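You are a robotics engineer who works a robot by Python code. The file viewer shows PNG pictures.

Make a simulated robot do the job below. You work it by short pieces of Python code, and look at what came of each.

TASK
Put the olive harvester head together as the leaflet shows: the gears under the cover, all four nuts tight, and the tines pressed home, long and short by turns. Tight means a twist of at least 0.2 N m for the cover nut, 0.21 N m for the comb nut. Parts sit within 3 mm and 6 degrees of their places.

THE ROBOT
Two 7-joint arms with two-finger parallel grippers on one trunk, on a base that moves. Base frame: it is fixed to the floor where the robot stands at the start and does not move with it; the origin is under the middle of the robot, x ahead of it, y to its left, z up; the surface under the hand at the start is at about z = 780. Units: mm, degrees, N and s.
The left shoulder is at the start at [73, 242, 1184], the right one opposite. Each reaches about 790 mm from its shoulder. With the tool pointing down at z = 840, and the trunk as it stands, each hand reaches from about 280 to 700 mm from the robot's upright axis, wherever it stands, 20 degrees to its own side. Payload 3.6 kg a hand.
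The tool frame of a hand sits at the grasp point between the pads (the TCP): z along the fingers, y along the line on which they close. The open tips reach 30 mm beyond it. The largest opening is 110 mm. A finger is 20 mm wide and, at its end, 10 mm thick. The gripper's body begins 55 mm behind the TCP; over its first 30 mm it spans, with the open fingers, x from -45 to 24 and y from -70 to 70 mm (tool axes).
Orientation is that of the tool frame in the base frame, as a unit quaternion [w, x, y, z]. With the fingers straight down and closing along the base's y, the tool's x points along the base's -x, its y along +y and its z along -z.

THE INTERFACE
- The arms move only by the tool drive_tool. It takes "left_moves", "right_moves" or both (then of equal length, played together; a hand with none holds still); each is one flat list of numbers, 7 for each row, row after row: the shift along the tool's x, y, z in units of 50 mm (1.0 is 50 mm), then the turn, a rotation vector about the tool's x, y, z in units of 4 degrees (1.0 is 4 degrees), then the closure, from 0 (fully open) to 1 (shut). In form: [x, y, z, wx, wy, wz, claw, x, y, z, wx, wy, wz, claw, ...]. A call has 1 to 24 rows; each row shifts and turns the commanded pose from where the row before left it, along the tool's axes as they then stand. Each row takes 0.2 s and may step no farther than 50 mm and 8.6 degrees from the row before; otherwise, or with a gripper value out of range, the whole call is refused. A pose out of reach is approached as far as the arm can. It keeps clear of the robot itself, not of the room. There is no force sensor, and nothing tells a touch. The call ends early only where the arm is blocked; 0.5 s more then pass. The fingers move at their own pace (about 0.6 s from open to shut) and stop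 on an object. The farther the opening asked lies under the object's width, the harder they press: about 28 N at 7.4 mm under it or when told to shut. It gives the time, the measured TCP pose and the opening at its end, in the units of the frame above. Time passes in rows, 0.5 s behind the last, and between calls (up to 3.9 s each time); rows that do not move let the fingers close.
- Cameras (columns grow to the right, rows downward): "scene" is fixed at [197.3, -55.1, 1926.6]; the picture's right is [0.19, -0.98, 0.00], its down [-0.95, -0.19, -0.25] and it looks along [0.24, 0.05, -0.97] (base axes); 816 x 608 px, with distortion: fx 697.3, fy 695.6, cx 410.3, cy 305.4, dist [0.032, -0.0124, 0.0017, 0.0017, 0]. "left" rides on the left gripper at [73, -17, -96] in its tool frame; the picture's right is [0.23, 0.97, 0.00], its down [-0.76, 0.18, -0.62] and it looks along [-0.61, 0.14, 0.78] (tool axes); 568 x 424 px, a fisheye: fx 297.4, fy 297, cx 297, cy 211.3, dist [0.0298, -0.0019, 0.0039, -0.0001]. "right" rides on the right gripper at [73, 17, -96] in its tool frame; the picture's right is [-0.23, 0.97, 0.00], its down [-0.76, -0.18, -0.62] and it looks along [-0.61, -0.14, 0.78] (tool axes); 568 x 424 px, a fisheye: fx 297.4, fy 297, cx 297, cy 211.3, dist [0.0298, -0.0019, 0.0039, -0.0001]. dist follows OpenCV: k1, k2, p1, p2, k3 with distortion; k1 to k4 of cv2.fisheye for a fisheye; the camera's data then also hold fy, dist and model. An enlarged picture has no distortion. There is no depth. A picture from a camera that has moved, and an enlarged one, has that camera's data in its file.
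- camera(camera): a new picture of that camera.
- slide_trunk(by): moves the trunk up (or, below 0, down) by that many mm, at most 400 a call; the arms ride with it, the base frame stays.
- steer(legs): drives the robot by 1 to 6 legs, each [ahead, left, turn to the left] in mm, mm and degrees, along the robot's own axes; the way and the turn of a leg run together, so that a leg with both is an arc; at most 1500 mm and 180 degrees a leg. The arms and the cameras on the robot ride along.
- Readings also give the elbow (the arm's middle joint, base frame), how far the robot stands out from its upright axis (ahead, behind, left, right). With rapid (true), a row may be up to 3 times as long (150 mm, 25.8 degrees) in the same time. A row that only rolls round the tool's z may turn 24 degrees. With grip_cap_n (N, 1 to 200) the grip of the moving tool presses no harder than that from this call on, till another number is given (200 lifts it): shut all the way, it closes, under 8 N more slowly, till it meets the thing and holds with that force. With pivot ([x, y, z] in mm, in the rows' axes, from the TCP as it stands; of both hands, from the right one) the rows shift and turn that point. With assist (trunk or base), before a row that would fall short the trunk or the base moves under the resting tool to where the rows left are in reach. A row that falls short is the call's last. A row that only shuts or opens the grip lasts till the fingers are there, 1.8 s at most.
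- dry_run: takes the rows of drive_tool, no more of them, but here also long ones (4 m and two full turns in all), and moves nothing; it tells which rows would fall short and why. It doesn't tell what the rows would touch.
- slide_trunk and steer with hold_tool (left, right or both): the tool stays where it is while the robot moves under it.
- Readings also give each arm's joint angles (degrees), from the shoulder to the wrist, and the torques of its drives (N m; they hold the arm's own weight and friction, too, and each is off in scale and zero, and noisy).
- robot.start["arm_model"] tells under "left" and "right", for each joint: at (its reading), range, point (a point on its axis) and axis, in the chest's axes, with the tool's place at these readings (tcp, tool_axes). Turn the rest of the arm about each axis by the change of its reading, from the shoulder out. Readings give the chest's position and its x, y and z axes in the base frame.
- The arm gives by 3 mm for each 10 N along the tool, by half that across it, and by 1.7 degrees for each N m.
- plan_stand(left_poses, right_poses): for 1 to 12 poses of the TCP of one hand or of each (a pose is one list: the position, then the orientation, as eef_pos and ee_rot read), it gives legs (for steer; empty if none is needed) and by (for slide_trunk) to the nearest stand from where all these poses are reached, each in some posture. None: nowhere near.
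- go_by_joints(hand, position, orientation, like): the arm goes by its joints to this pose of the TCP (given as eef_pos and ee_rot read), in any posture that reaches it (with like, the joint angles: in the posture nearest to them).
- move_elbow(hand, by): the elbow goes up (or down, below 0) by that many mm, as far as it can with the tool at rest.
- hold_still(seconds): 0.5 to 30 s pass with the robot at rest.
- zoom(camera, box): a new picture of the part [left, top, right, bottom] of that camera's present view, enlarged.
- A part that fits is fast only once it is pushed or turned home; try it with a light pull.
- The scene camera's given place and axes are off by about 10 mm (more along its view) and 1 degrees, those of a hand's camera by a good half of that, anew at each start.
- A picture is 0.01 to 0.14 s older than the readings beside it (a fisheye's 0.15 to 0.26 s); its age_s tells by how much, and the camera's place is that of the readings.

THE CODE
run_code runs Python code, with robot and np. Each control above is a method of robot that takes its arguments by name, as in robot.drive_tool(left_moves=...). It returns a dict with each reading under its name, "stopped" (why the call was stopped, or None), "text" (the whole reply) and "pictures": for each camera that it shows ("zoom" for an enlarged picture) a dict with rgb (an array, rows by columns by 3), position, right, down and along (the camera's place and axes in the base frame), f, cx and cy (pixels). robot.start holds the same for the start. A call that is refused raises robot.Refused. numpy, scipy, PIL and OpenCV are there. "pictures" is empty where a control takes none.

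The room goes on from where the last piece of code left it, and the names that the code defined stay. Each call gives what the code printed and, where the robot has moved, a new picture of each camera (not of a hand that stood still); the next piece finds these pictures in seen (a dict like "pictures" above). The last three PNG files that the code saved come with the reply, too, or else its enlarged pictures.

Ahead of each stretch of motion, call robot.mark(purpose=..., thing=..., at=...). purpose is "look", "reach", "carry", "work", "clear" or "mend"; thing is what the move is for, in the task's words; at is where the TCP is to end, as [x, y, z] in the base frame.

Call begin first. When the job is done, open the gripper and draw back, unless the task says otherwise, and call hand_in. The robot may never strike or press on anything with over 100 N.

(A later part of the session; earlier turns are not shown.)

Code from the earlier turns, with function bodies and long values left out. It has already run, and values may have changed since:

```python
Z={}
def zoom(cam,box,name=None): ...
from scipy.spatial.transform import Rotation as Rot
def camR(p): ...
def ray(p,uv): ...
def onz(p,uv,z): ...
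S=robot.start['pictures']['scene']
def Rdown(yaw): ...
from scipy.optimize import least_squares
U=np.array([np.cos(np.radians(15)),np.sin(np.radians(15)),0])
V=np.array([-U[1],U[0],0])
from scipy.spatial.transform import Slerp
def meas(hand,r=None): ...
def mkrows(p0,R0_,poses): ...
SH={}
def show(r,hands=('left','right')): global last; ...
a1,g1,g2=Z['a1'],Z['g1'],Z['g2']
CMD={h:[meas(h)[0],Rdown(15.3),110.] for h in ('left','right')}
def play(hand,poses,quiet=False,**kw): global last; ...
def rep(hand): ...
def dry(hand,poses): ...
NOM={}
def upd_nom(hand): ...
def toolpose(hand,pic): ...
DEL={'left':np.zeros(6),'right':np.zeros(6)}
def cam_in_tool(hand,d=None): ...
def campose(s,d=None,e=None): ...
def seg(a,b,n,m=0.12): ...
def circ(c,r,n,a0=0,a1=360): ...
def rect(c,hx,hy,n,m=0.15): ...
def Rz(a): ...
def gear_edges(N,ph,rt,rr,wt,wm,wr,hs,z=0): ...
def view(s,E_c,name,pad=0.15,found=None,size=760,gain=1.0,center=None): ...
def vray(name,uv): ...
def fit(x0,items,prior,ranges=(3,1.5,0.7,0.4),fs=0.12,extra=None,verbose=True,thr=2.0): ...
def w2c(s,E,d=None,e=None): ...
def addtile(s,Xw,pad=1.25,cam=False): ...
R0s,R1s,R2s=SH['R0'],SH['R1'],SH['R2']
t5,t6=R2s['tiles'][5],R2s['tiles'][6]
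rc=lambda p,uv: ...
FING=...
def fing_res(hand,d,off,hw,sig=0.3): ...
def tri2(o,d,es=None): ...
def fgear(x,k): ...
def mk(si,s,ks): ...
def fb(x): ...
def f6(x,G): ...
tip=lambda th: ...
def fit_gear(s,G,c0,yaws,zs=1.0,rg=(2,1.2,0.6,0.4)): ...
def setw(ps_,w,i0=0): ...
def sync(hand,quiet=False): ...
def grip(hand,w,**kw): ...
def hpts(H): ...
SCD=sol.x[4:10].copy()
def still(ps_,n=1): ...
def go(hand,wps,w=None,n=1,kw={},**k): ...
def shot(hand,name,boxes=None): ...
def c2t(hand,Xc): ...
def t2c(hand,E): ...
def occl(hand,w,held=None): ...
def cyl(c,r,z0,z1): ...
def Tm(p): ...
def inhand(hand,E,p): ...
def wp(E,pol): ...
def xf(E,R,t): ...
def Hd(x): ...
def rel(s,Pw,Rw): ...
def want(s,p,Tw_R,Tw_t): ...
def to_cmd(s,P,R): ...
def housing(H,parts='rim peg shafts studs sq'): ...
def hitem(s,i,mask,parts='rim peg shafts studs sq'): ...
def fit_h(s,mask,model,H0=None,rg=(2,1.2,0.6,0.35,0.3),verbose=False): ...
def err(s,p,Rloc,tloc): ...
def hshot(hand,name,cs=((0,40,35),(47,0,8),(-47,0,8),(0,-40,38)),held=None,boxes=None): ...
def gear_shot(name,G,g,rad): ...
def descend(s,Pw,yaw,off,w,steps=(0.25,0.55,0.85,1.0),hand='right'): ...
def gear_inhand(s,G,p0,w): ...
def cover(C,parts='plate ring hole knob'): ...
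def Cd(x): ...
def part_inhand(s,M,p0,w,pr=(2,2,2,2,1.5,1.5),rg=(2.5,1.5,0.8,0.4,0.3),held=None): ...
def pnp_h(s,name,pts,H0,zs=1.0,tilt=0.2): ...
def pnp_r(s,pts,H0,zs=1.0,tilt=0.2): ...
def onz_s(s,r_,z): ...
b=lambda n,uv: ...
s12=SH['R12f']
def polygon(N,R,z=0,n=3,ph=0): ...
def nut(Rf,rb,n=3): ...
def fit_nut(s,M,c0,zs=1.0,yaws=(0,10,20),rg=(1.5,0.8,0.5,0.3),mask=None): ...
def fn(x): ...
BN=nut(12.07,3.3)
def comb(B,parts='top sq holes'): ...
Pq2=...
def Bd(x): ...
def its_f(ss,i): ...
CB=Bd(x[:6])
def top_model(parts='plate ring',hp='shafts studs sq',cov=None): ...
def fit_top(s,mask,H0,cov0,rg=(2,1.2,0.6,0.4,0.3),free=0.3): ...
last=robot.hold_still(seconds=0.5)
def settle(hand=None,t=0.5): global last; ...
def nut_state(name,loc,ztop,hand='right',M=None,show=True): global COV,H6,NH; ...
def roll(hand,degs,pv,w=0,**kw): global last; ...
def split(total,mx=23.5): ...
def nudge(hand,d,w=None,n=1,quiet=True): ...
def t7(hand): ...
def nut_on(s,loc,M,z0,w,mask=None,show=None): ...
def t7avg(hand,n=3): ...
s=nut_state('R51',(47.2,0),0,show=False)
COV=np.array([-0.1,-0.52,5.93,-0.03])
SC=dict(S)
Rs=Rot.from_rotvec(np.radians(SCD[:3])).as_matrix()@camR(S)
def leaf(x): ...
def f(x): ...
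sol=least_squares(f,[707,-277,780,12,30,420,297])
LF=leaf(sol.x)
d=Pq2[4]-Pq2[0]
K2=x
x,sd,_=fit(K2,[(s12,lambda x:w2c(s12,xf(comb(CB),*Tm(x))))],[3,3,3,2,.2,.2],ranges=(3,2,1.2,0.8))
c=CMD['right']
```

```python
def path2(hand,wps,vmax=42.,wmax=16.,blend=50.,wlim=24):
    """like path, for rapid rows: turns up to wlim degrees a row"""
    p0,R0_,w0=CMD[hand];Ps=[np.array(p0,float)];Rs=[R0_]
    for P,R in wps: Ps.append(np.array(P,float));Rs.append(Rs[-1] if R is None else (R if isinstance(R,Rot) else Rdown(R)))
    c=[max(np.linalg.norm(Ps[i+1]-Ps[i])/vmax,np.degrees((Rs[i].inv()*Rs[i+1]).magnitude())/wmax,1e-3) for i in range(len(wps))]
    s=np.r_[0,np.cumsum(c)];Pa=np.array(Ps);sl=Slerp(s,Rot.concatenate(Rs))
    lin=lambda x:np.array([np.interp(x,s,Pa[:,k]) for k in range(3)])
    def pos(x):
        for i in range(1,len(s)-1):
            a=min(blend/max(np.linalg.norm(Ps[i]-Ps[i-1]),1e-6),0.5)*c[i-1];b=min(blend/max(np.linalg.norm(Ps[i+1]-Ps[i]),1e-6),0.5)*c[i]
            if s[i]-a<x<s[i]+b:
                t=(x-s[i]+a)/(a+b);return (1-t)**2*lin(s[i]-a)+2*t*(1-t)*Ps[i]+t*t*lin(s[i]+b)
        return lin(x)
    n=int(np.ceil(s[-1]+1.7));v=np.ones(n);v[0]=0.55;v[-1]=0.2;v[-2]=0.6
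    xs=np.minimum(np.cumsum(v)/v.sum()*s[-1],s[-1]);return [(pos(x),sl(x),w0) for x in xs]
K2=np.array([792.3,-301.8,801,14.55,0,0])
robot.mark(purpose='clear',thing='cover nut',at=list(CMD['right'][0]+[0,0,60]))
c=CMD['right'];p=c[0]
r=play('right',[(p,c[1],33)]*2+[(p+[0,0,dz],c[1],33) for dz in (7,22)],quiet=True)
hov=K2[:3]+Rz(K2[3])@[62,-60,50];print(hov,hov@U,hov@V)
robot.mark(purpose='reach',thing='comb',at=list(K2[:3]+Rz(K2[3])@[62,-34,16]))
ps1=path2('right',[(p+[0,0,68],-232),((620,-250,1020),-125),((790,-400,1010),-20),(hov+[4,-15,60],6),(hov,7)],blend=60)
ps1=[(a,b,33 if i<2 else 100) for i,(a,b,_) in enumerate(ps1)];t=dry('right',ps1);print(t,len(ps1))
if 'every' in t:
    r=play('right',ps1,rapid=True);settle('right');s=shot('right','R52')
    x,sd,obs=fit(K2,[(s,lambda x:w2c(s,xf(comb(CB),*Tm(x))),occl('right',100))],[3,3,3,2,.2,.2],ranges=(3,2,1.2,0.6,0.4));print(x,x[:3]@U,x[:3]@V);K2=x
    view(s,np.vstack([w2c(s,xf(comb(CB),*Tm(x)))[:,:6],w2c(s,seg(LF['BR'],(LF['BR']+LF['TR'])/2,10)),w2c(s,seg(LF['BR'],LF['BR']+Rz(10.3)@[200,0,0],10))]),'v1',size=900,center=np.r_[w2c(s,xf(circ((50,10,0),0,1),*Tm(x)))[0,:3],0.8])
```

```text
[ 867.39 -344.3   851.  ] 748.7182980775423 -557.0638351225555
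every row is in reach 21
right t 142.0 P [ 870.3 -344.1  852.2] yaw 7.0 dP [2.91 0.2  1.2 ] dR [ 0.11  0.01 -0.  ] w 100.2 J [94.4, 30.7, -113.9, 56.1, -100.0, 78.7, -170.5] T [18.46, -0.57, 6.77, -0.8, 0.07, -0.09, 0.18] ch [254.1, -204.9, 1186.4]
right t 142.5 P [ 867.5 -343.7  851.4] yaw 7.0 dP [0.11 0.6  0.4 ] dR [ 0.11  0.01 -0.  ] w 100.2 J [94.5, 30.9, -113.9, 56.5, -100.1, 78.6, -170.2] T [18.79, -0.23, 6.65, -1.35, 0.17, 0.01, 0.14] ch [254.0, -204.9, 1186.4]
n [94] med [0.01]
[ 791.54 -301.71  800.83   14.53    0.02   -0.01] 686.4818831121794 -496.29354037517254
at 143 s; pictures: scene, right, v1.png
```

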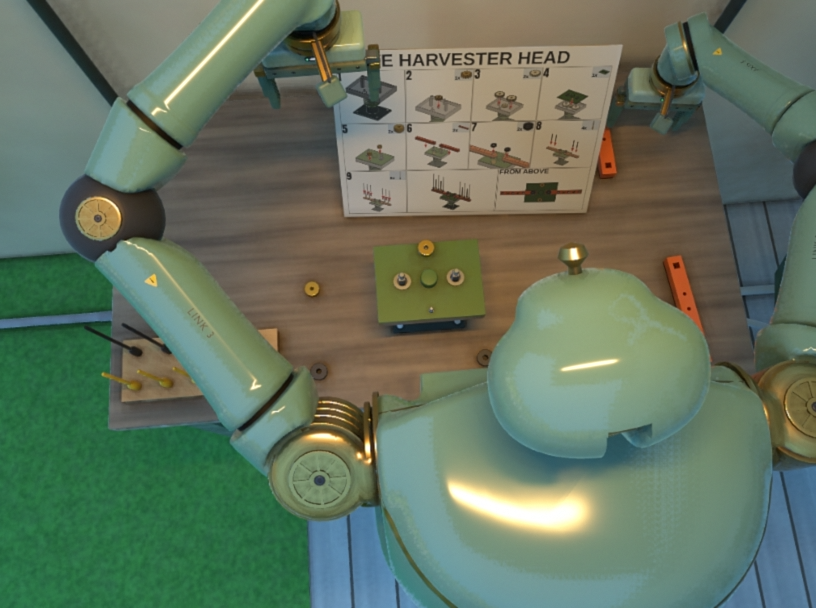

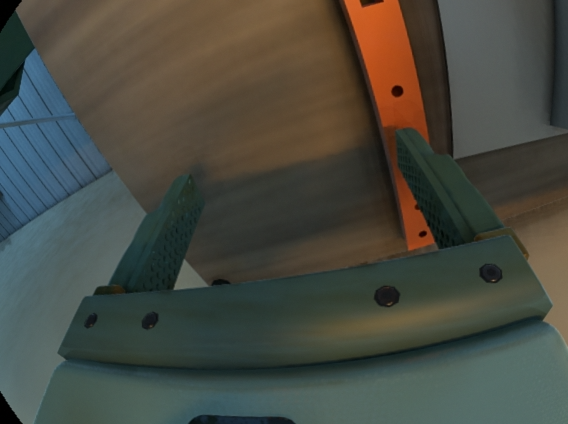

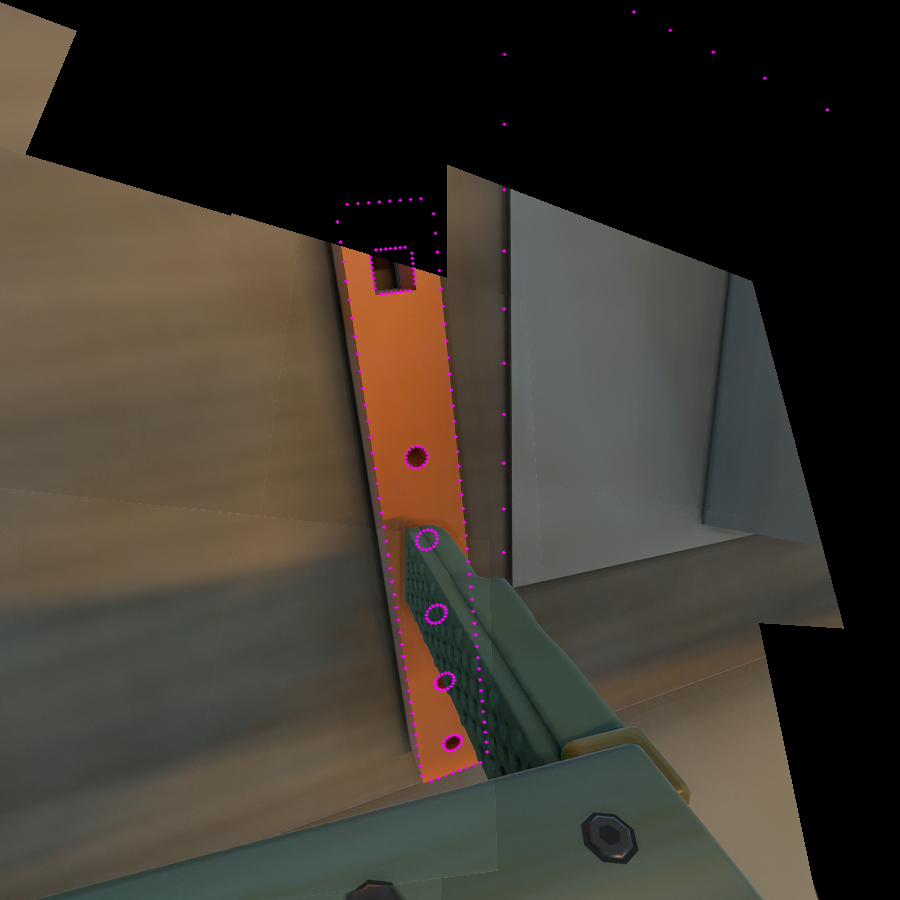

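```python
s=SH['R52'];Rk,tk=Tm(K2);Rt=Rdown(7).as_matrix()
ps_=[to_cmd(s,tk+Rk@np.array(v,float),Rt)+(100,) for v in [(61,-53,48),(59.5,-41,44),(58,-34,40),(58,-33,33),(58,-33,25),(58,-33,19),(58,-33,17),(58,-33,17)]]
t=dry('right',ps_);print(t)
if 'every' in t:
    r=play('right',ps_);s=shot('right','R53')
    x,sd,obs=fit(K2,[(s,lambda x:w2c(s,xf(comb(CB),*Tm(x))),occl('right',100))],[3,3,3,2,.2,.2],ranges=(3,2,1.2,0.6,0.4));print(x)
    P,R=toolpose('right',s['base']);q_=R.T@(x[:3]+Rz(x[3])@[64,0,0]-P);print(q_)
    if abs(last['right_eef_pos'][2]-CMD['right'][0][2])<3.5:
        r=grip('right',0);settle();s=shot('right','R54')
        KH=part_inhand(s,comb(CB),[64,0,17,0,0,0],24,pr=(5,2,3,2,2,2),rg=(5,3,1.5,0.8,0.4,0.3))
        view(s,inhand('right',comb(CB),KH),'v1',size=900,center=np.r_[t2c('right',circ((15,0,17),0,1))[0,:3],0.7])
```

```text
every row is in reach
right t 144.4 P [ 857.5 -317.9  816.7] yaw 7.0 dP [ 1.86  0.24 -0.73] dR [0.19 0.14 0.09] w 100.2 J [90.3, 27.0, -113.4, 54.4, -100.7, 75.1, -166.3] T [18.13, -0.71, 6.38, -0.77, 0.19, 0.07, 0.16] ch [254.1, -204.9, 1186.4]
n [133] med [0.02]
[ 795.68 -301.76  800.38   14.59    0.02   -0.04]
[-1.99 33.56 15.64]
right t 145.6 P [ 857.1 -318.   817. ] yaw 7.0 dP [ 1.46  0.14 -0.43] dR [-0.27  0.12  0.09] w 23.5 J [90.4, 26.8, -113.6, 54.5, -101.0, 75.3, -166.1] T [17.47, -1.17, 6.26, -1.33, 0.13, -0.04, 0.09] ch [253.8, -204.9, 1186.4]
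n [120] med [0.02]
in hand [63.72  1.28 16.08 -1.26  0.01 -0.07] [0.05 0.06 0.25 0.05 0.85 0.16]
at 146 s; pictures: scene, right, v1.png
```

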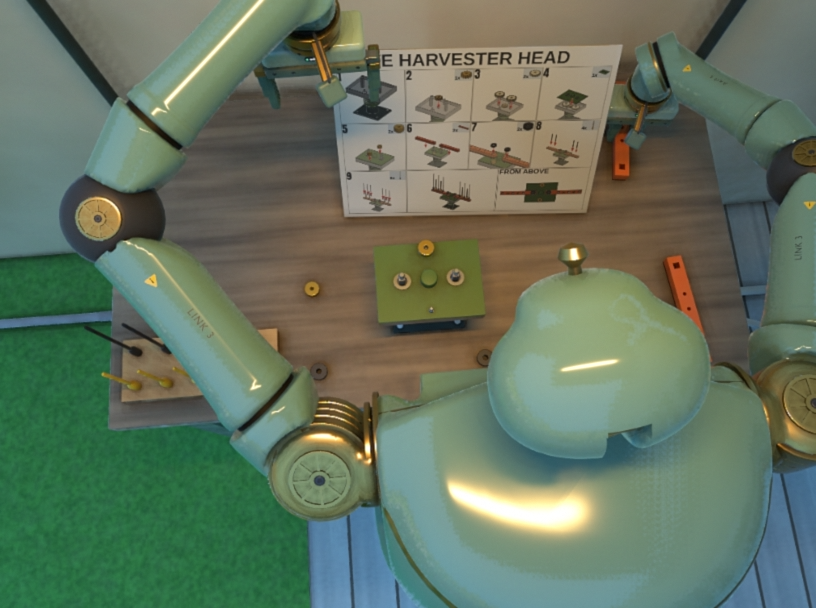

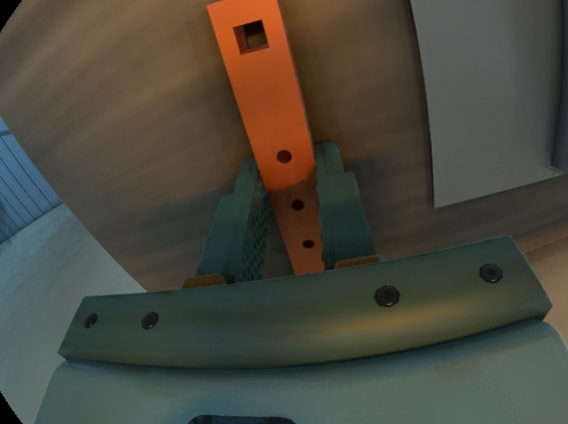

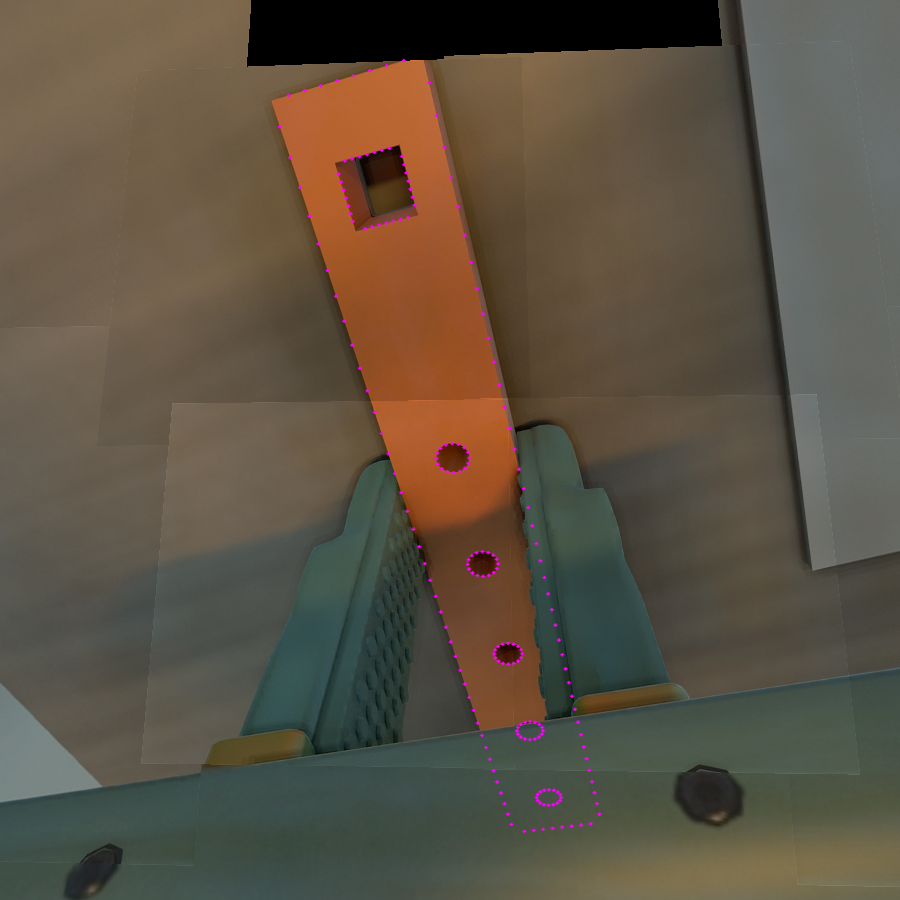

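```python
bases=[(136,351),(167,349),(199,346),(231,343),(261,341),(134,385),(166,383),(198,380),(229,377),(261,375)]
tips=[(86,327),(123,324),(160,321),(196,318),(233,315),(102,374),(138,371),(173,368),(208,366),(233,354)]
TB=onz(SC,bases,815)
for B_,t_uv in zip(TB,tips):
    d=ray(SC,t_uv)[0];o=SC['position'];k=((B_-o)[:2]@d[:2])/(d[:2]@d[:2]);print(B_,'u,v',np.array([B_@U,B_@V]),'tip',o+d*k)
s48=SH['R48'];view(s48,w2c(s48,np.c_[np.vstack([TB[[3,4,8,9]],TB[[3,4,8,9]]+[0,0,150]]),np.ones((8,3))]),'v1',pad=0.2,size=900)
s42=SH['R43'];view(s42,w2c(s42,np.c_[np.vstack([TB[[3,4,8,9]],TB[[3,4,8,9]]+[0,0,100]]),np.ones((8,3))]),'v2',pad=0.2,size=700)
```

```text
[328.2  415.18 815.  ] u,v [424.47 316.09] tip [327.55 415.36 991.99]
[339.9 367.1 815. ] u,v [423.33 266.62] tip [340.17 367.01 992.33]
[353.52 317.69 815.  ] u,v [423.7  215.37] tip [352.67 318.04 993.7 ]
[367.21 268.09 815.  ] u,v [424.08 163.91] tip [364.52 269.47 997.53]
[378.79 221.11 815.  ] u,v [423.11 115.54] tip [377.84 221.73 994.85]
[274.5 403.2 815. ] u,v [369.5  318.42] tip [273.6  403.35 932.29]
[286.24 354.16 815.  ] u,v [368.14 268.01] tip [286.46 354.11 932.61]
[299.59 305.36 815.  ] u,v [368.41 217.41] tip [298.98 305.53 934.44]
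[312.74 257.94 815.  ] u,v [368.84 168.21] tip [310.87 258.62 929.84]
[324.65 208.42 815.  ] u,v [367.53 117.29] tip [324.79 208.35 996.33]
at 146 s; pictures: v1.png, v2.png
```

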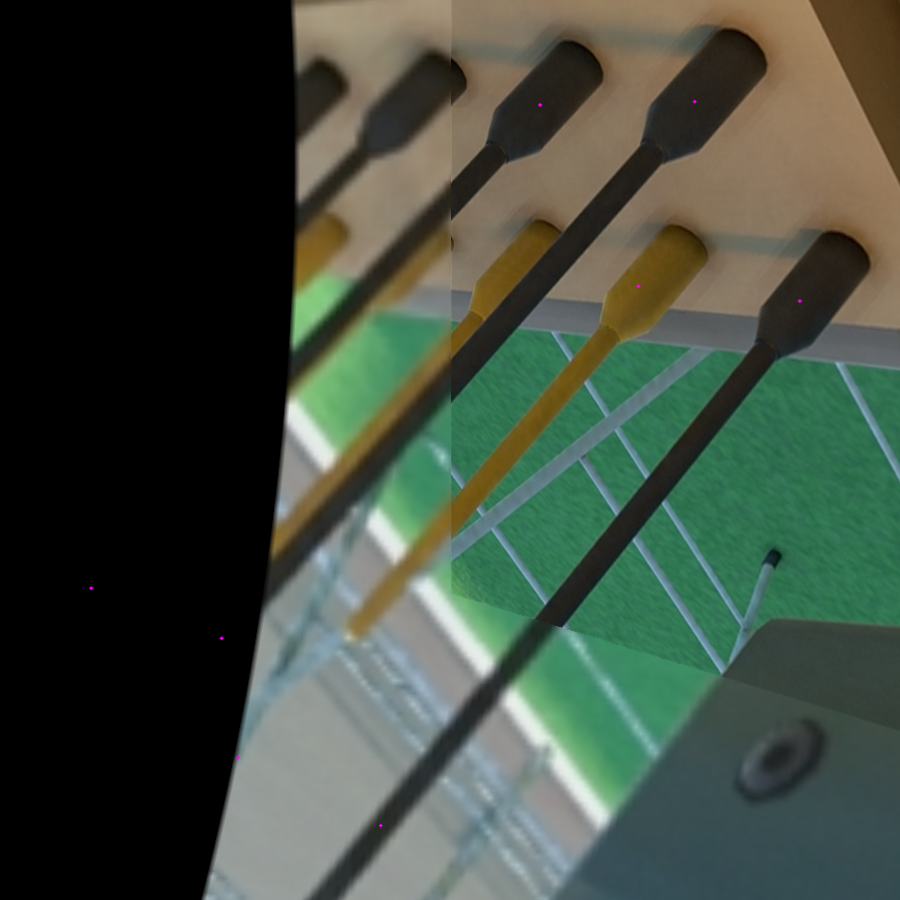

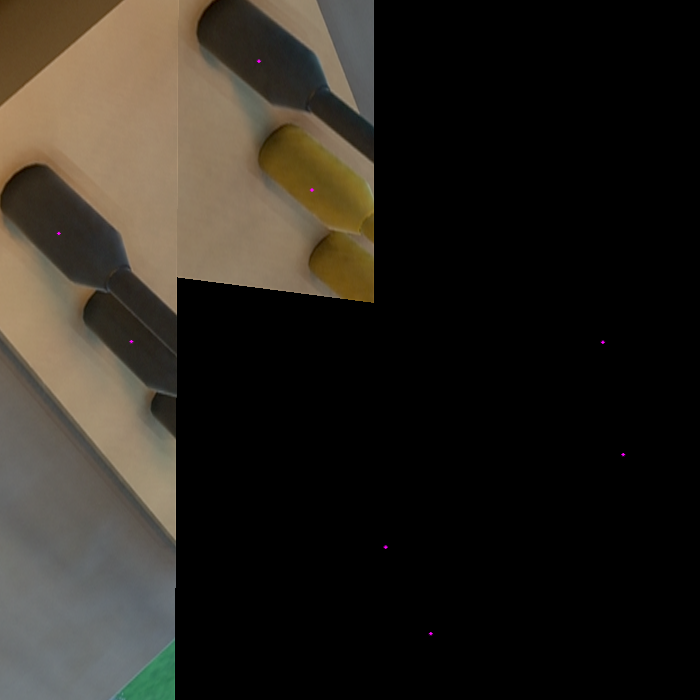

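```python
def emul2(hand,stand,targets):
    cur=last['robot x, y, heading'];Rn_=Rot.from_euler('z',stand[2],degrees=True);Rc_=Rot.from_euler('z',cur[2],degrees=True)
    p0,R0_,_=CMD[hand]
    ps_=[(Rc_.apply(Rn_.inv().apply(np.array(P,float)-[stand[0],stand[1],0]))+[cur[0],cur[1],0],Rdown(y-stand[2]+cur[2]),60) for P,y in targets]
    return robot.dry_run(**{hand+'_moves':mkrows(p0,R0_,ps_)})['text'][:260]
uvz=lambda u,v,z:u*U+v*V+np.array([0,0,z])
Rh,th=Tm(np.array([498.6,-33.2,906,14.55,0,0]));hp=lambda x,y,z:th+Rh@np.array([x,y,z],float)
print(last['robot x, y, heading'],np.array(last['robot x, y, heading'][:2])@np.c_[U,V][:2])
for u,v,h in [(70,-190,15),(40,-190,15),(50,-160,15),(50,-220,15)]:
    st=list(uvz(u,v,0)[:2])+[h];print('stand',u,v,h)
    print(' L nut',emul2('left',st,[((484,163,900),15),((484,163,813),15),((484,163,1000),15),(hp(-47,0,100),60),(hp(-47,0,45),70)]+[(hp(-47,0,45),y) for y in range(40,-251,-30)]))
    print(' L blk',emul2('left',st,[((400,122,1000),15),((348,122,900),15),((348,122,813),15),((348,122,1000),15),(hp(0,40,100),60),(hp(0,40,75),70)]+[(hp(0,40,75),y) for y in range(40,-251,-30)]))
    for yw in (15,-75):
        print(' L tines',yw,emul2('left',st,[(uvz(400,200,1100),yw),(uvz(368,318,1050),yw),(uvz(368,318,930),yw),(uvz(423,318,1000),yw),(uvz(368,117,1000),yw),(uvz(368,168,930),yw),(uvz(368,168,1100),yw),(hp(0,194,200),yw),(hp(0,194,160),yw),(hp(0,0,270),yw),(hp(0,-90,230),yw),(hp(0,-194,270),yw),(hp(0,-194,160),yw)]))
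    print(' R',emul2('right',st,[((700,-400,1000),0),(hp(0,-104,100),-75),(hp(0,-104,45),-75),(hp(0,-104,100),-75),((570,-455,950),-160),((570,-455,817),-160),((570,-455,1000),-160),(hp(0,104,110),-255),(hp(0,104,45),-255),(hp(0,104,110),-255),((418,-143,1000),-120),((418,-143,813),-60),((418,-143,1000),0),(hp(0,-40,75),70)]+[(hp(0,-40,75),y) for y in range(30,-251,-40)]))
```

```text
[204.1, -218.0, 15.2] [ 140.72 -263.4 ]
stand 70 -190 15
 L nut every row is in reach
 L blk left hand would fall short: row 4 (row 4: joint 4 at its end (1 is at the shoulder); short by 93.0 mm and 0.0 degrees; another posture of the arm reaches the last pose; with assist the robot looks for a place from which the rows are in reach)
 L tines 15 left hand would fall short: row 5 (row 5: joint 4 at its end (1 is at the shoulder); short by 12.0 mm and 0.0 degrees; another posture of the arm reaches the last pose; with assist the robot looks for a place from which the rows are in reach)
 L tines -75 left hand would fall short: row 5 (row 5: joint 4 at its end (1 is at the shoulder); short by 12.0 mm and 0.0 degrees; another posture of the arm reaches the last pose; with assist the robot looks for a place from which the rows are in reach)
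 R every row is in reach
stand 40 -190 15
 L nut every row is in reach
 L blk every row is in reach
 L tines 15 every row is in reach
 L tines -75 every row is in reach
 R every row is in reach
stand 50 -160 15
 L nut every row is in reach
 L blk every row is in reach
 L tines 15 left hand would fall short: row 12, 13 (row 12: joint 2 at its end (1 is at the shoulder); short by 21.0 mm and 0.0 degrees; no clear posture reaches the last pose from here; it does with the base 100.0 mm ahead and 0.0 to the left; it does with the tool turne
 L tines -75 left hand would fall short: row 12, 13 (row 12: joint 2 at its end (1 is at the shoulder); short by 19.0 mm and 0.0 degrees; no clear posture reaches the last pose from here; it does with the base 100.0 mm ahead and 0.0 to the left; it does with the tool turne
 R every row is in reach
stand 50 -220 15
 L nut every row is in reach
 L blk every row is in reach
 L tines 15 every row is in reach
 L tines -75 every row is in reach
 R every row is in reach
at 146 s; pictures: scene
```

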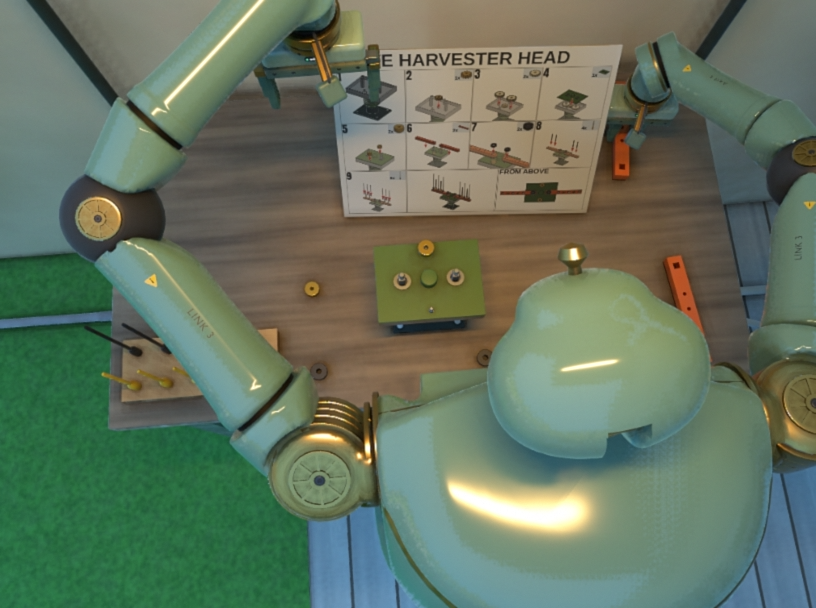

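```python
robot.mark(purpose='carry',thing='comb',at=list(uvz(530,-470,1010)))
p=CMD['right'][0]
r=go('right',[(p+[2,-12,28],4,None),(uvz(700,-560,905),-6,None),(uvz(590,-535,990),-45,None),(uvz(545,-480,1010),-74.2,None)],blend=50,n=0)
cur=np.array(last['robot x, y, heading']);tgt=uvz(45,-215,0)[:2];d=Rz(-cur[2])[:2,:2]@(tgt-cur[:2]);print(d)
robot.mark(purpose='reach',thing='cover nut',at=[484,163,813])
r=robot.steer(legs=[[float(d[0]),float(d[1]),0]]);show(r);settle()
CMD['left'][2]=110.;sync('left');sync('right')
print(np.array(last['robot x, y, heading'][:2])@np.c_[U,V][:2])
sL=shot('left','L2');sR=shot('right','R55')
KH=part_inhand(sR,comb(CB),KH,24,pr=(2,2,2,2,2,2))
zoom('left',[20,130,190,310],'fL1');zoom('left',[370,170,520,340],'fL2')
```

```text
right t 149.2 P [ 652.9 -322.4 1010.2] yaw -74.2 dP [2.24 0.19 0.2 ] dR [-0.09  0.07  0.05] w 23.5 J [115.1, 52.9, -106.7, 124.0, -113.6, 98.4, -51.4] T [12.69, -2.8, 8.45, -0.17, 0.23, -0.07, 0.06] ch [253.8, -205.3, 1187.8]
[-95.55  48.73]
stopped None t 150.9 base [95.8, -196.5, 15.3] chest [150.5, -183.6, 1188.1]
left [ 534.7  147.5 1174.7] yaw 15.3 tilt [-0.11 -0.02] w 109.8 J [124.7, 38.9, -96.0, 87.4, 155.1, -126.8, 94.5] T [10.78, -3.03, 4.48, -1.8, 0.06, -0.11, -0.06]
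right [ 546.7 -301.3 1009.6] yaw -74.2 tilt [ 0.02 -0.16] w 23.5 J [115.1, 52.9, -106.7, 124.0, -113.6, 98.3, -51.6] T [13.04, -2.69, 9.17, -0.46, 0.27, 0.01, 0.06]
sync left [ 534.93  149.12 1175.86] dP [-104.97   21.92    0.06] dR [-0.06 -0.03 -0.07]
sync right [ 548.   -300.61 1008.82] dP [-102.66   21.98   -1.18] dR [-0.06 -0.04  0.26]
[  41.85 -214.75]
n [119] med [0.03]
in hand [63.8   1.17 16.05 -1.18  0.18 -0.04] [0.05 0.06 0.26 0.05 0.85 0.16]
at 151 s; pictures: scene, right, left, fL1.png, fL2.png
```

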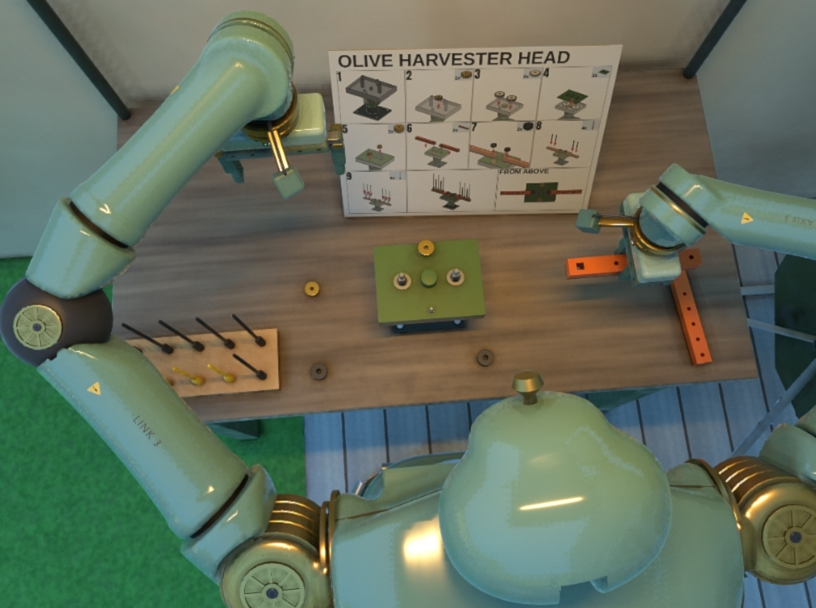

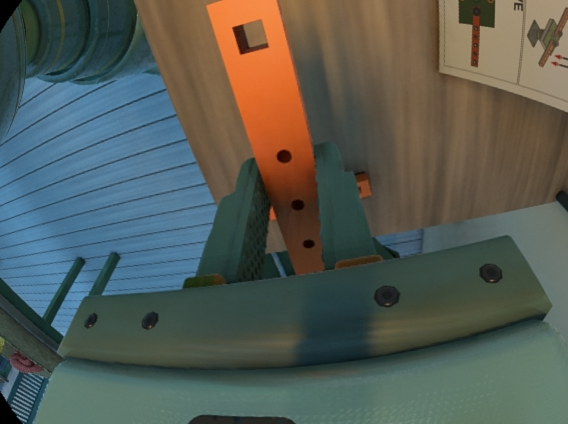

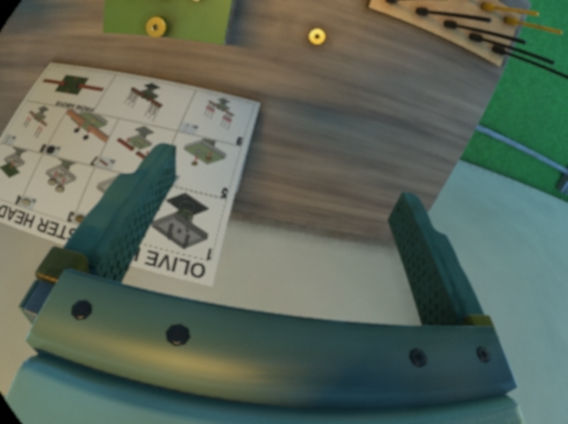

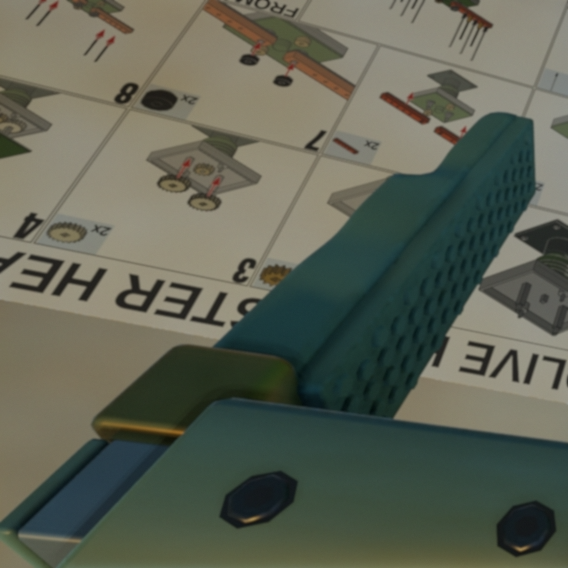

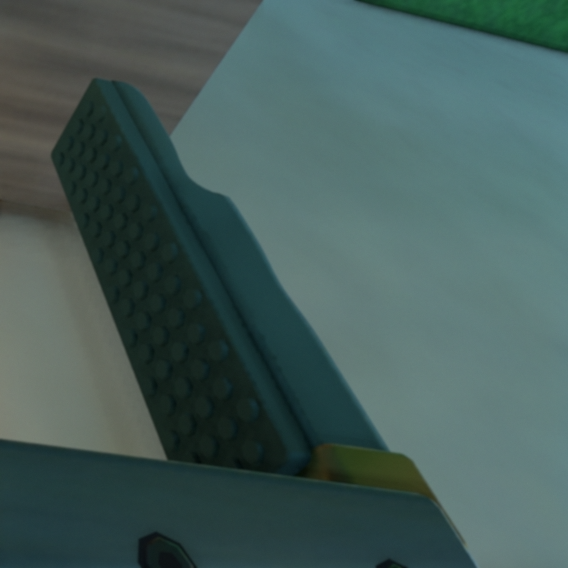

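```python
upd_nom('left');print(NOM['left'][1])
FING['left']=[(109.8,1,-1,rc(Z['fL1'],(533,120))),(109.8,-1,-1,rc(Z['fL1'],(535,193))),(109.8,1,1,rc(Z['fL2'],(94,79))),(109.8,-1,1,rc(Z['fL2'],(51,154)))]
H6=np.array([498.6,-33.2,906,14.55,0,0]);a3=Z['a3'];L0s,L1s,L2s=SH['L0'],SH['L1'],SH['L2']
OB=[(L0s,hp(-60,80,0),rc(a3,(431,317))),(L0s,hp(60,80,0),rc(a3,(479,473))),(L0s,hp(60,-80,0),rc(a3,(335,476))),(L0s,hp(-60,-80,0),rc(a3,(245,322))),
 (L0s,np.array([697.3,-361.8,790]),rc(a3,(227,502))),(L0s,np.array([564.2,-327.8,790]),rc(a3,(194,399))),
 (L2s,hp(47.2,0,21.7),rc(L2s['base'],(155,27))),(L2s,hp(60,80,6),rc(L2s['base'],(226,43))),(L2s,hp(60,-80,6),rc(L2s['base'],(104,32))),
 (L1s,LF['BL'],rc(L1s['base'],(302,53))),(L2s,LF['BL'],rc(L2s['base'],(260,102))),(L2s,LF['BR'],rc(L2s['base'],(52,63)))]
NLp=onz_s(SH['R31'],rc(SH['R31']['base'],(493,96)),794);print(NLp,onz(SC,(311.5,288.5),794))
OB+=[(L0s,NLp,rc(L0s['base'],(260,35))),(L2s,NLp,rc(L2s['base'],(317,37)))]
def f(d):
    out=[]
    for ss,X,r_ in OB:
        R_,t_=campose(ss,d);out+=list(np.cross(X-t_,R_@r_)/2.0)
    return np.r_[out,fing_res('left',d,0.66,9.31),d[:3]/0.7,d[3:]/6]
sol=least_squares(f,np.zeros(6),loss='soft_l1');print(sol.x,np.sqrt(np.diag(np.linalg.inv(sol.jac.T@sol.jac))),np.linalg.norm(sol.fun[:len(OB)*3].reshape(-1,3),axis=1)*2,fing_res('left',sol.x,0.66,9.31,1))
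DEL['left']=sol.x.copy();print(cam_in_tool('left')[1])
addtile(L2s,circ(NLp,14,6));xL=fit_nut(L2s,BN,onz_s(L2s,rc(L2s['base'],(317,37)),794),zs=0.5,rg=(2,1.2,0.8))
view(L2s,w2c(L2s,xf(BN,Rz(xL[3]),xL[:3])),'v1',pad=0.5,size=400)
```

```text
[ 73.34 -16.88 -97.26]
[483.29 160.23 794.  ] [485.05 163.35 794.  ]
[-0.11  0.22 -0.27  2.81  1.85  9.2 ] [0.1  0.2  0.14 0.57 0.4  0.41] [1.85 1.14 1.84 1.8  1.08 2.06 0.65 2.92 1.86 6.53 5.91 2.32 1.11 3.72] [ 0.24  0.03  0.11 -0.16 -0.07 -0.08 -0.02  0.07  0.01 -0.07 -0.07  0.02]
[ 76.15 -15.04 -88.05]
nut 20 / 54 [486.15 160.88 793.98   1.09] [0.19 0.2  0.5  3.12]
at 151 s; pictures: v1.png
```

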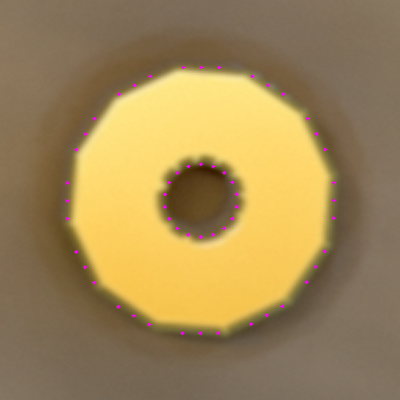

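```python
TIPS=np.c_[TB[:,:2],[995]*5+[932]*4+[995]]
def clear_tines(hand='left',tips=None):
    tips=TIPS if tips is None else tips
    e=np.array(last[hand+'_elbow']);P,R=meas(hand);w=P-R.apply([0,0,190]);d=w-e
    t=np.clip(((tips-e)@d)/(d@d),0,1);D=np.linalg.norm(tips-e-t[:,None]*d,axis=1);print('elbow',e,'wrist',w,'forearm axis to tips',D.min(),D.argmin())
r=go('left',[((492,160,900),9.6,None),((485.5,161.5,842),9.6,None)],w=44,n=0);settle('left');clear_tines()
s=shot('left','L3');addtile(s,circ(NLp,14,6));xL=fit_nut(s,BN,onz_s(s,w2c(s,np.r_[xL[:3],0,0,1][None])[0,:3],794),zs=3,rg=(3,2,1.2,0.6,0.4))
P,R=toolpose('left',s['base']);print(R.T@(xL[:3]-P))
view(s,w2c(s,xf(BN,Rz(xL[3]),xL[:3])),'v1',pad=0.5,size=500)
```

```text
left t 154.4 P [484.9 162.3 841. ] yaw 9.8 dP [-0.6  0.8 -1. ] dR [-0.01  0.11  0.16] w 44.0 J [81.2, 48.6, -95.6, 101.9, 100.8, -88.9, 76.4] T [9.94, 2.81, 4.66, 1.71, 0.0, -0.01, -0.06] ch [150.1, -183.4, 1188.2]
left t 154.9 P [484.9 162.4 841. ] yaw 9.8 dP [-0.6  0.9 -1. ] dR [-0.02  0.23  0.16] w 44.0 J [81.2, 48.6, -95.6, 101.8, 100.8, -88.9, 76.4] T [9.81, 2.27, 4.68, 2.07, 0.0, 0.0, -0.1] ch [150.1, -183.4, 1188.2]
elbow [ 259.   319.  1114.4] wrist [ 485.66  162.46 1031.  ] forearm axis to tips 70.70385770212012 4
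nut 54 / 54 [483.87 160.53 794.07  -3.45] [0.21 0.09 0.4  1.57]
[ 0.88 -0.57 46.68]
at 155 s; pictures: scene, left, v1.png
```

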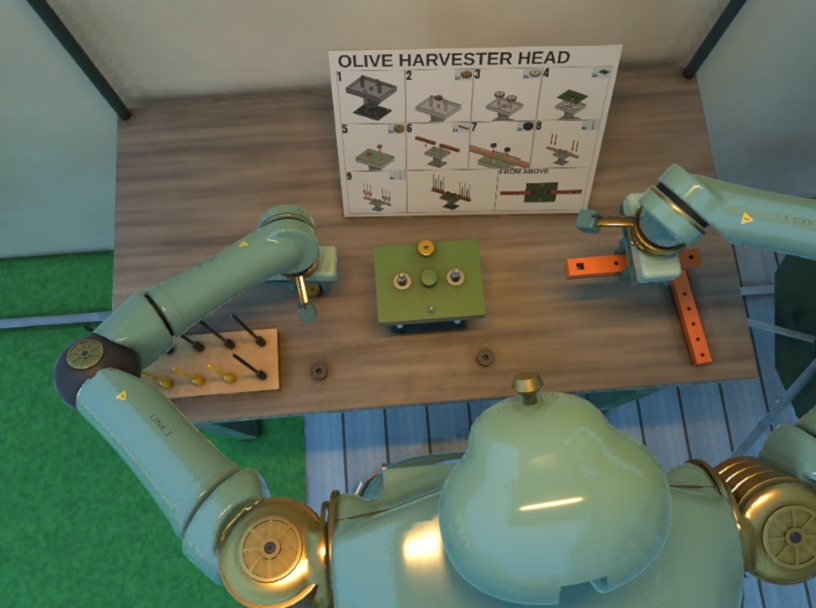

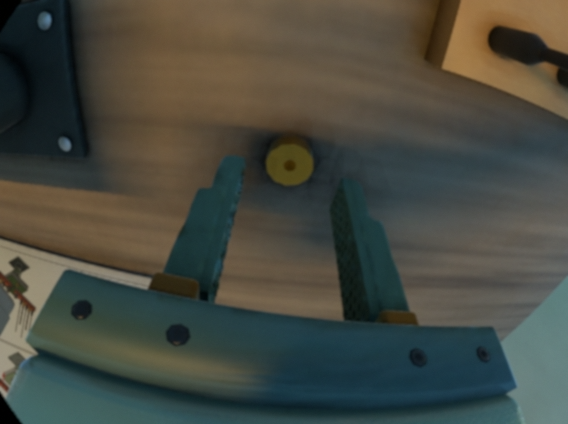

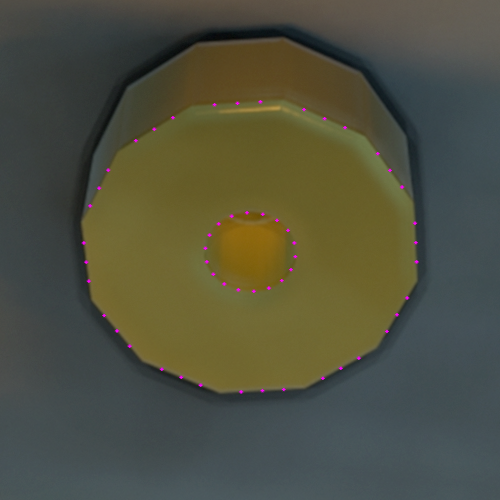

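```python
r=robot.move_elbow(hand='left',by=110);last=r;print(r['stopped']);rep('left');clear_tines()
settle();s=shot('left','L4',[[200,60,380,240]]);addtile(s,circ(NLp,14,6));xL=fit_nut(s,BN,xL[:3],zs=3,yaws=(xL[3],),rg=(3,2,1.2,0.6,0.4))
P,R=toolpose('left',s['base']);print(R.T@(xL[:3]-P))
view(s,w2c(s,xf(BN,Rz(xL[3]),xL[:3])),'v1',pad=0.5,size=300)
```

```text
None
left t 156.5 P [484.8 162.6 840.9] yaw 9.8 dP [-0.7  1.1 -1.1] dR [-0.01  0.11  0.16] w 44.0 J [111.8, 36.9, -139.3, 102.2, 108.3, -55.9, 68.5] T [10.06, -0.98, 3.81, -0.58, 0.03, -0.09, -0.1] ch [150.8, -183.6, 1187.6]
elbow [ 310.7  290.5 1224.9] wrist [ 485.18  162.63 1030.9 ] forearm axis to tips 108.2496210317557 4
nut 53 / 54 [484.09 160.64 793.95  -3.49] [0.21 0.09 0.4  1.58]
[ 0.11 -0.36 46.79]
at 157 s; pictures: scene, v1.png
```

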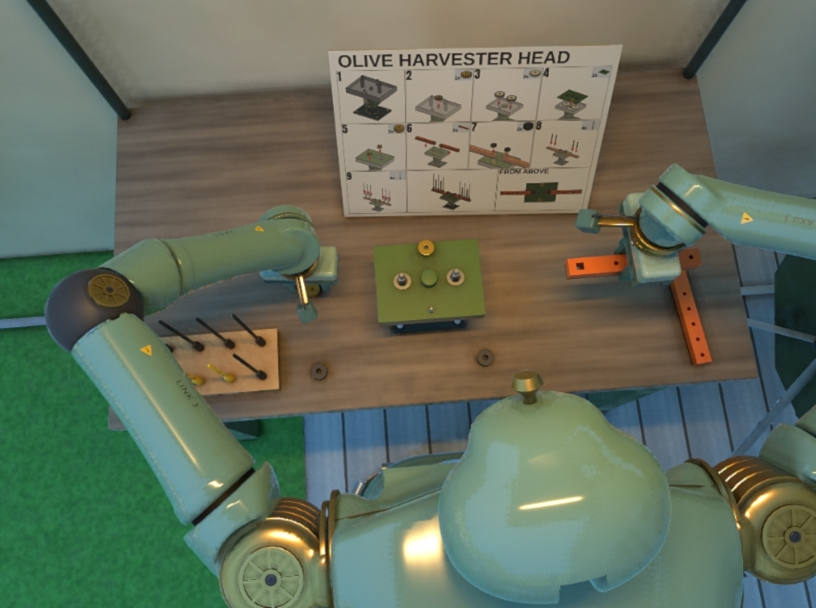

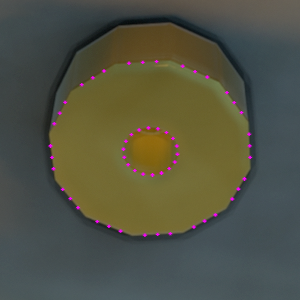

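```python
r=play('left',descend(s,xL[:3],5.0,(0.3,0,20.0),44,steps=(0.2,0.45,0.7,0.9,1.0),hand='left'));clear_tines()
r=grip('left',0,grip_cap_n=200)
s=shot('left','L5',[[200,80,380,260]]);addtile(s,t2c('left',circ((0,0,20.5),14,8)),cam=True)
def nut_inhand(s,M,p0,pr=(1.5,1,2,8,.3,.3)):
    h=s['hand'];best=None;w=s['last'][h+'_grip_width']
    for y in (0,7.5,15,22.5):
        f=lambda x:inhand(h,M,x)
        x,sd,obs=fit(np.r_[p0[:3],y,0,0],[(s,f,occl(h,w+1.5))],pr,ranges=(1.5,0.9,0.5,0.35),verbose=False)
        I,Mm,N,D,Zc=obs[0];X=f(x)[I,:3];rr=np.abs(((X[:,:2]/X[:,2:]-Mm)*N).sum(1)*Zc*Zc/D);sc=np.exp(-(rr/0.12)**2).sum()
        if best is None or sc>best[0]: best=(sc,x,len(rr))
    print('nut in hand',best[1],'score %.0f/%d'%(best[0],best[2]));return best[1]
NH=nut_inhand(s,BN,[0.3,0,20]);view(s,inhand('left',BN,NH),'v1',pad=0.6,size=400,gain=1.3)
c=CMD['left']
for y0 in (90,75,60,45):
    ps_=[(c[0]+[0,0,100],c[1],0),(np.array([470,100,1005.]),Rdown(20),0),(hp(-47.2,0,95),Rdown(y0),0),(hp(-47.2,0,46),Rdown(y0),0)]+[(hp(-47.2,0,46),Rdown(y),0) for y in np.arange(y0-20,y0-341,-20)]
    print(y0,dry('left',ps_)[:200])
```

```text
left t 158.3 P [484.  159.6 813.4] yaw 4.8 dP [-1.68 -1.58 -1.82] dR [ 0.08  0.09 -0.07] w 44.0 J [100.5, 40.7, -128.3, 99.3, 101.8, -62.5, 66.2] T [10.62, -0.8, 3.74, 0.58, -0.07, 0.12, -0.07] ch [149.0, -183.0, 1189.3]
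elbow [ 295.6  299.1 1179.7] wrist [ 483.62  159.58 1003.4 ] forearm axis to tips 80.474389556979 4
left t 158.9 P [484.5 160.7 815.4] yaw 4.8 dP [-1.18 -0.48  0.18] dR [ 0.07  0.2  -0.07] w 22.6 J [100.5, 40.7, -128.3, 99.2, 102.1, -62.5, 66.0] T [11.0, -1.29, 4.43, -0.19, -0.04, -0.02, -0.1] ch [148.8, -183.2, 1189.3]
nut in hand [ 0.05 -0.05 20.08 -8.11  0.05  0.01] score 39/44
90 every row is in reach
75 every row is in reach
60 every row is in reach
45 every row is in reach
at 159 s; pictures: scene, left, v1.png
```

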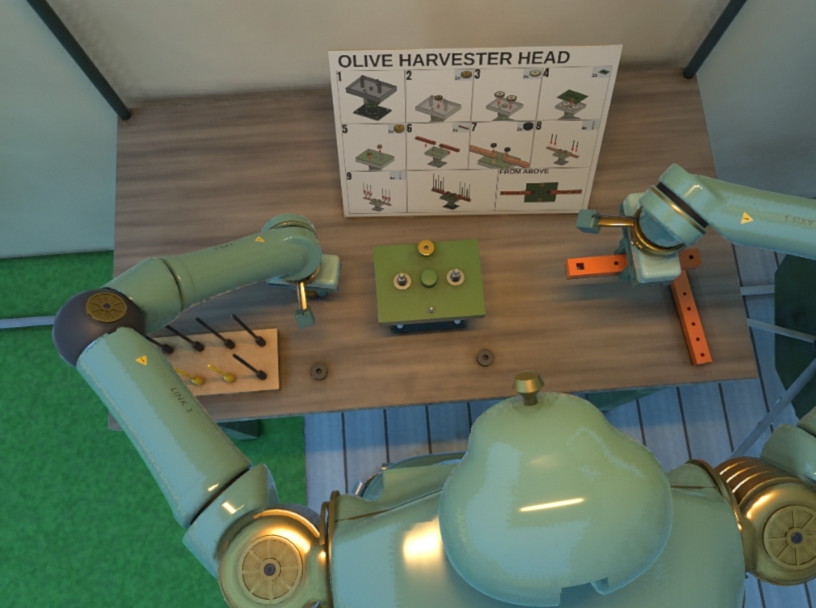

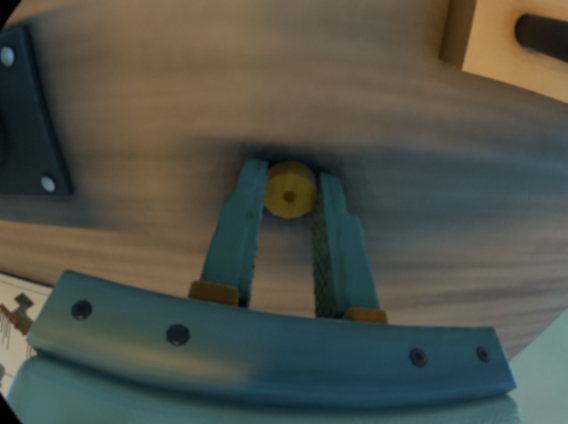

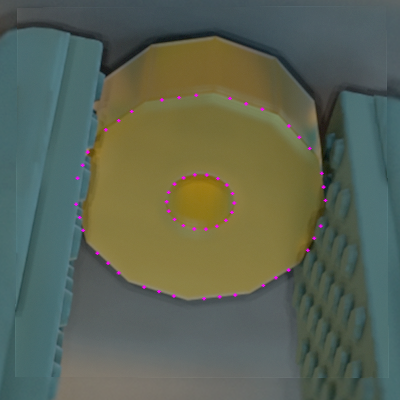

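```python
H6=np.array([498.6,-33.2,906,14.55,0,0]);Rh,th=Tm(H6);p=CMD['left'][0]
robot.mark(purpose='carry',thing='cover nut',at=list(hp(-47.2,0,46)))
tg=hp(-47.2,0,14.9+5+37)
r=go('left',[(p+[2,-3,90],12,None),((478,110,1003),45,None),(tg+[4,15,42],84,None),(tg,88,None)],blend=50,n=0);settle('left');clear_tines()
maskN=occl('left',22,cyl((0,0),13.5,19,37))
s=hshot('left','L6',held=circ((0,0,20.5),15,8));NH=nut_inhand(s,BN,NH)
H6,cv=fit_top(s,maskN,H6,COV,rg=(4,3,2,1.2,0.6,0.4))
def true_nut(hand,p,dz=0.9):
    tc=cam_in_tool(hand)[1];d=p[:3]-tc;return np.r_[p[:3]+d/d[2]*dz,0,0,0]
cP,cR=err(s,true_nut('left',NH),Rz(88-14.55),(-47.2,0,14.9+16))
view(s,w2c(s,xf(top_model(),*Tm(H6))),'v1',size=800,center=np.r_[w2c(s,xf(circ((-10,0,10),0,1),*Tm(H6)))[0,:3],0.6])
view(s,inhand('left',BN,NH),'v2',pad=0.6,size=400,gain=1.3)
```

```text
left t 162.4 P [450.9 -45.6 962. ] yaw 88.1 dP [-2.01 -0.54 -0.9 ] dR [-0.   -0.16  0.06] w 22.6 J [133.8, 7.8, -133.1, 117.8, 126.4, -52.2, 173.0] T [9.54, 3.74, 3.16, -1.95, 0.0, -0.03, -0.09] ch [150.5, -183.6, 1186.4]
left t 162.9 P [450.6 -45.5 962.1] yaw 87.7 dP [-2.31 -0.44 -0.8 ] dR [ 0.08 -0.08 -0.27] w 22.6 J [133.8, 7.9, -133.1, 117.8, 126.4, -52.3, 172.9] T [9.38, 4.05, 3.31, -1.75, -0.04, 0.04, -0.07] ch [150.3, -183.5, 1186.5]
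elbow [ 355.1  144.7 1350.5] wrist [ 450.33  -45.76 1152.1 ] forearm axis to tips 304.5453662273113 4
nut in hand [-0.09 -0.11 20.25 -8.07  0.05  0.03] score 40/44
top [497.76 -31.42 903.46  14.67   0.05   0.2 ] cov [-0.17 -0.47  5.93 -0.05] sd [0.18 0.16 0.26] inl 123 / 137
to go [ 1.54  0.61 -4.26] turn [-0.03  0.34  0.25]
at 163 s; pictures: scene, left, v1.png, v2.png
```

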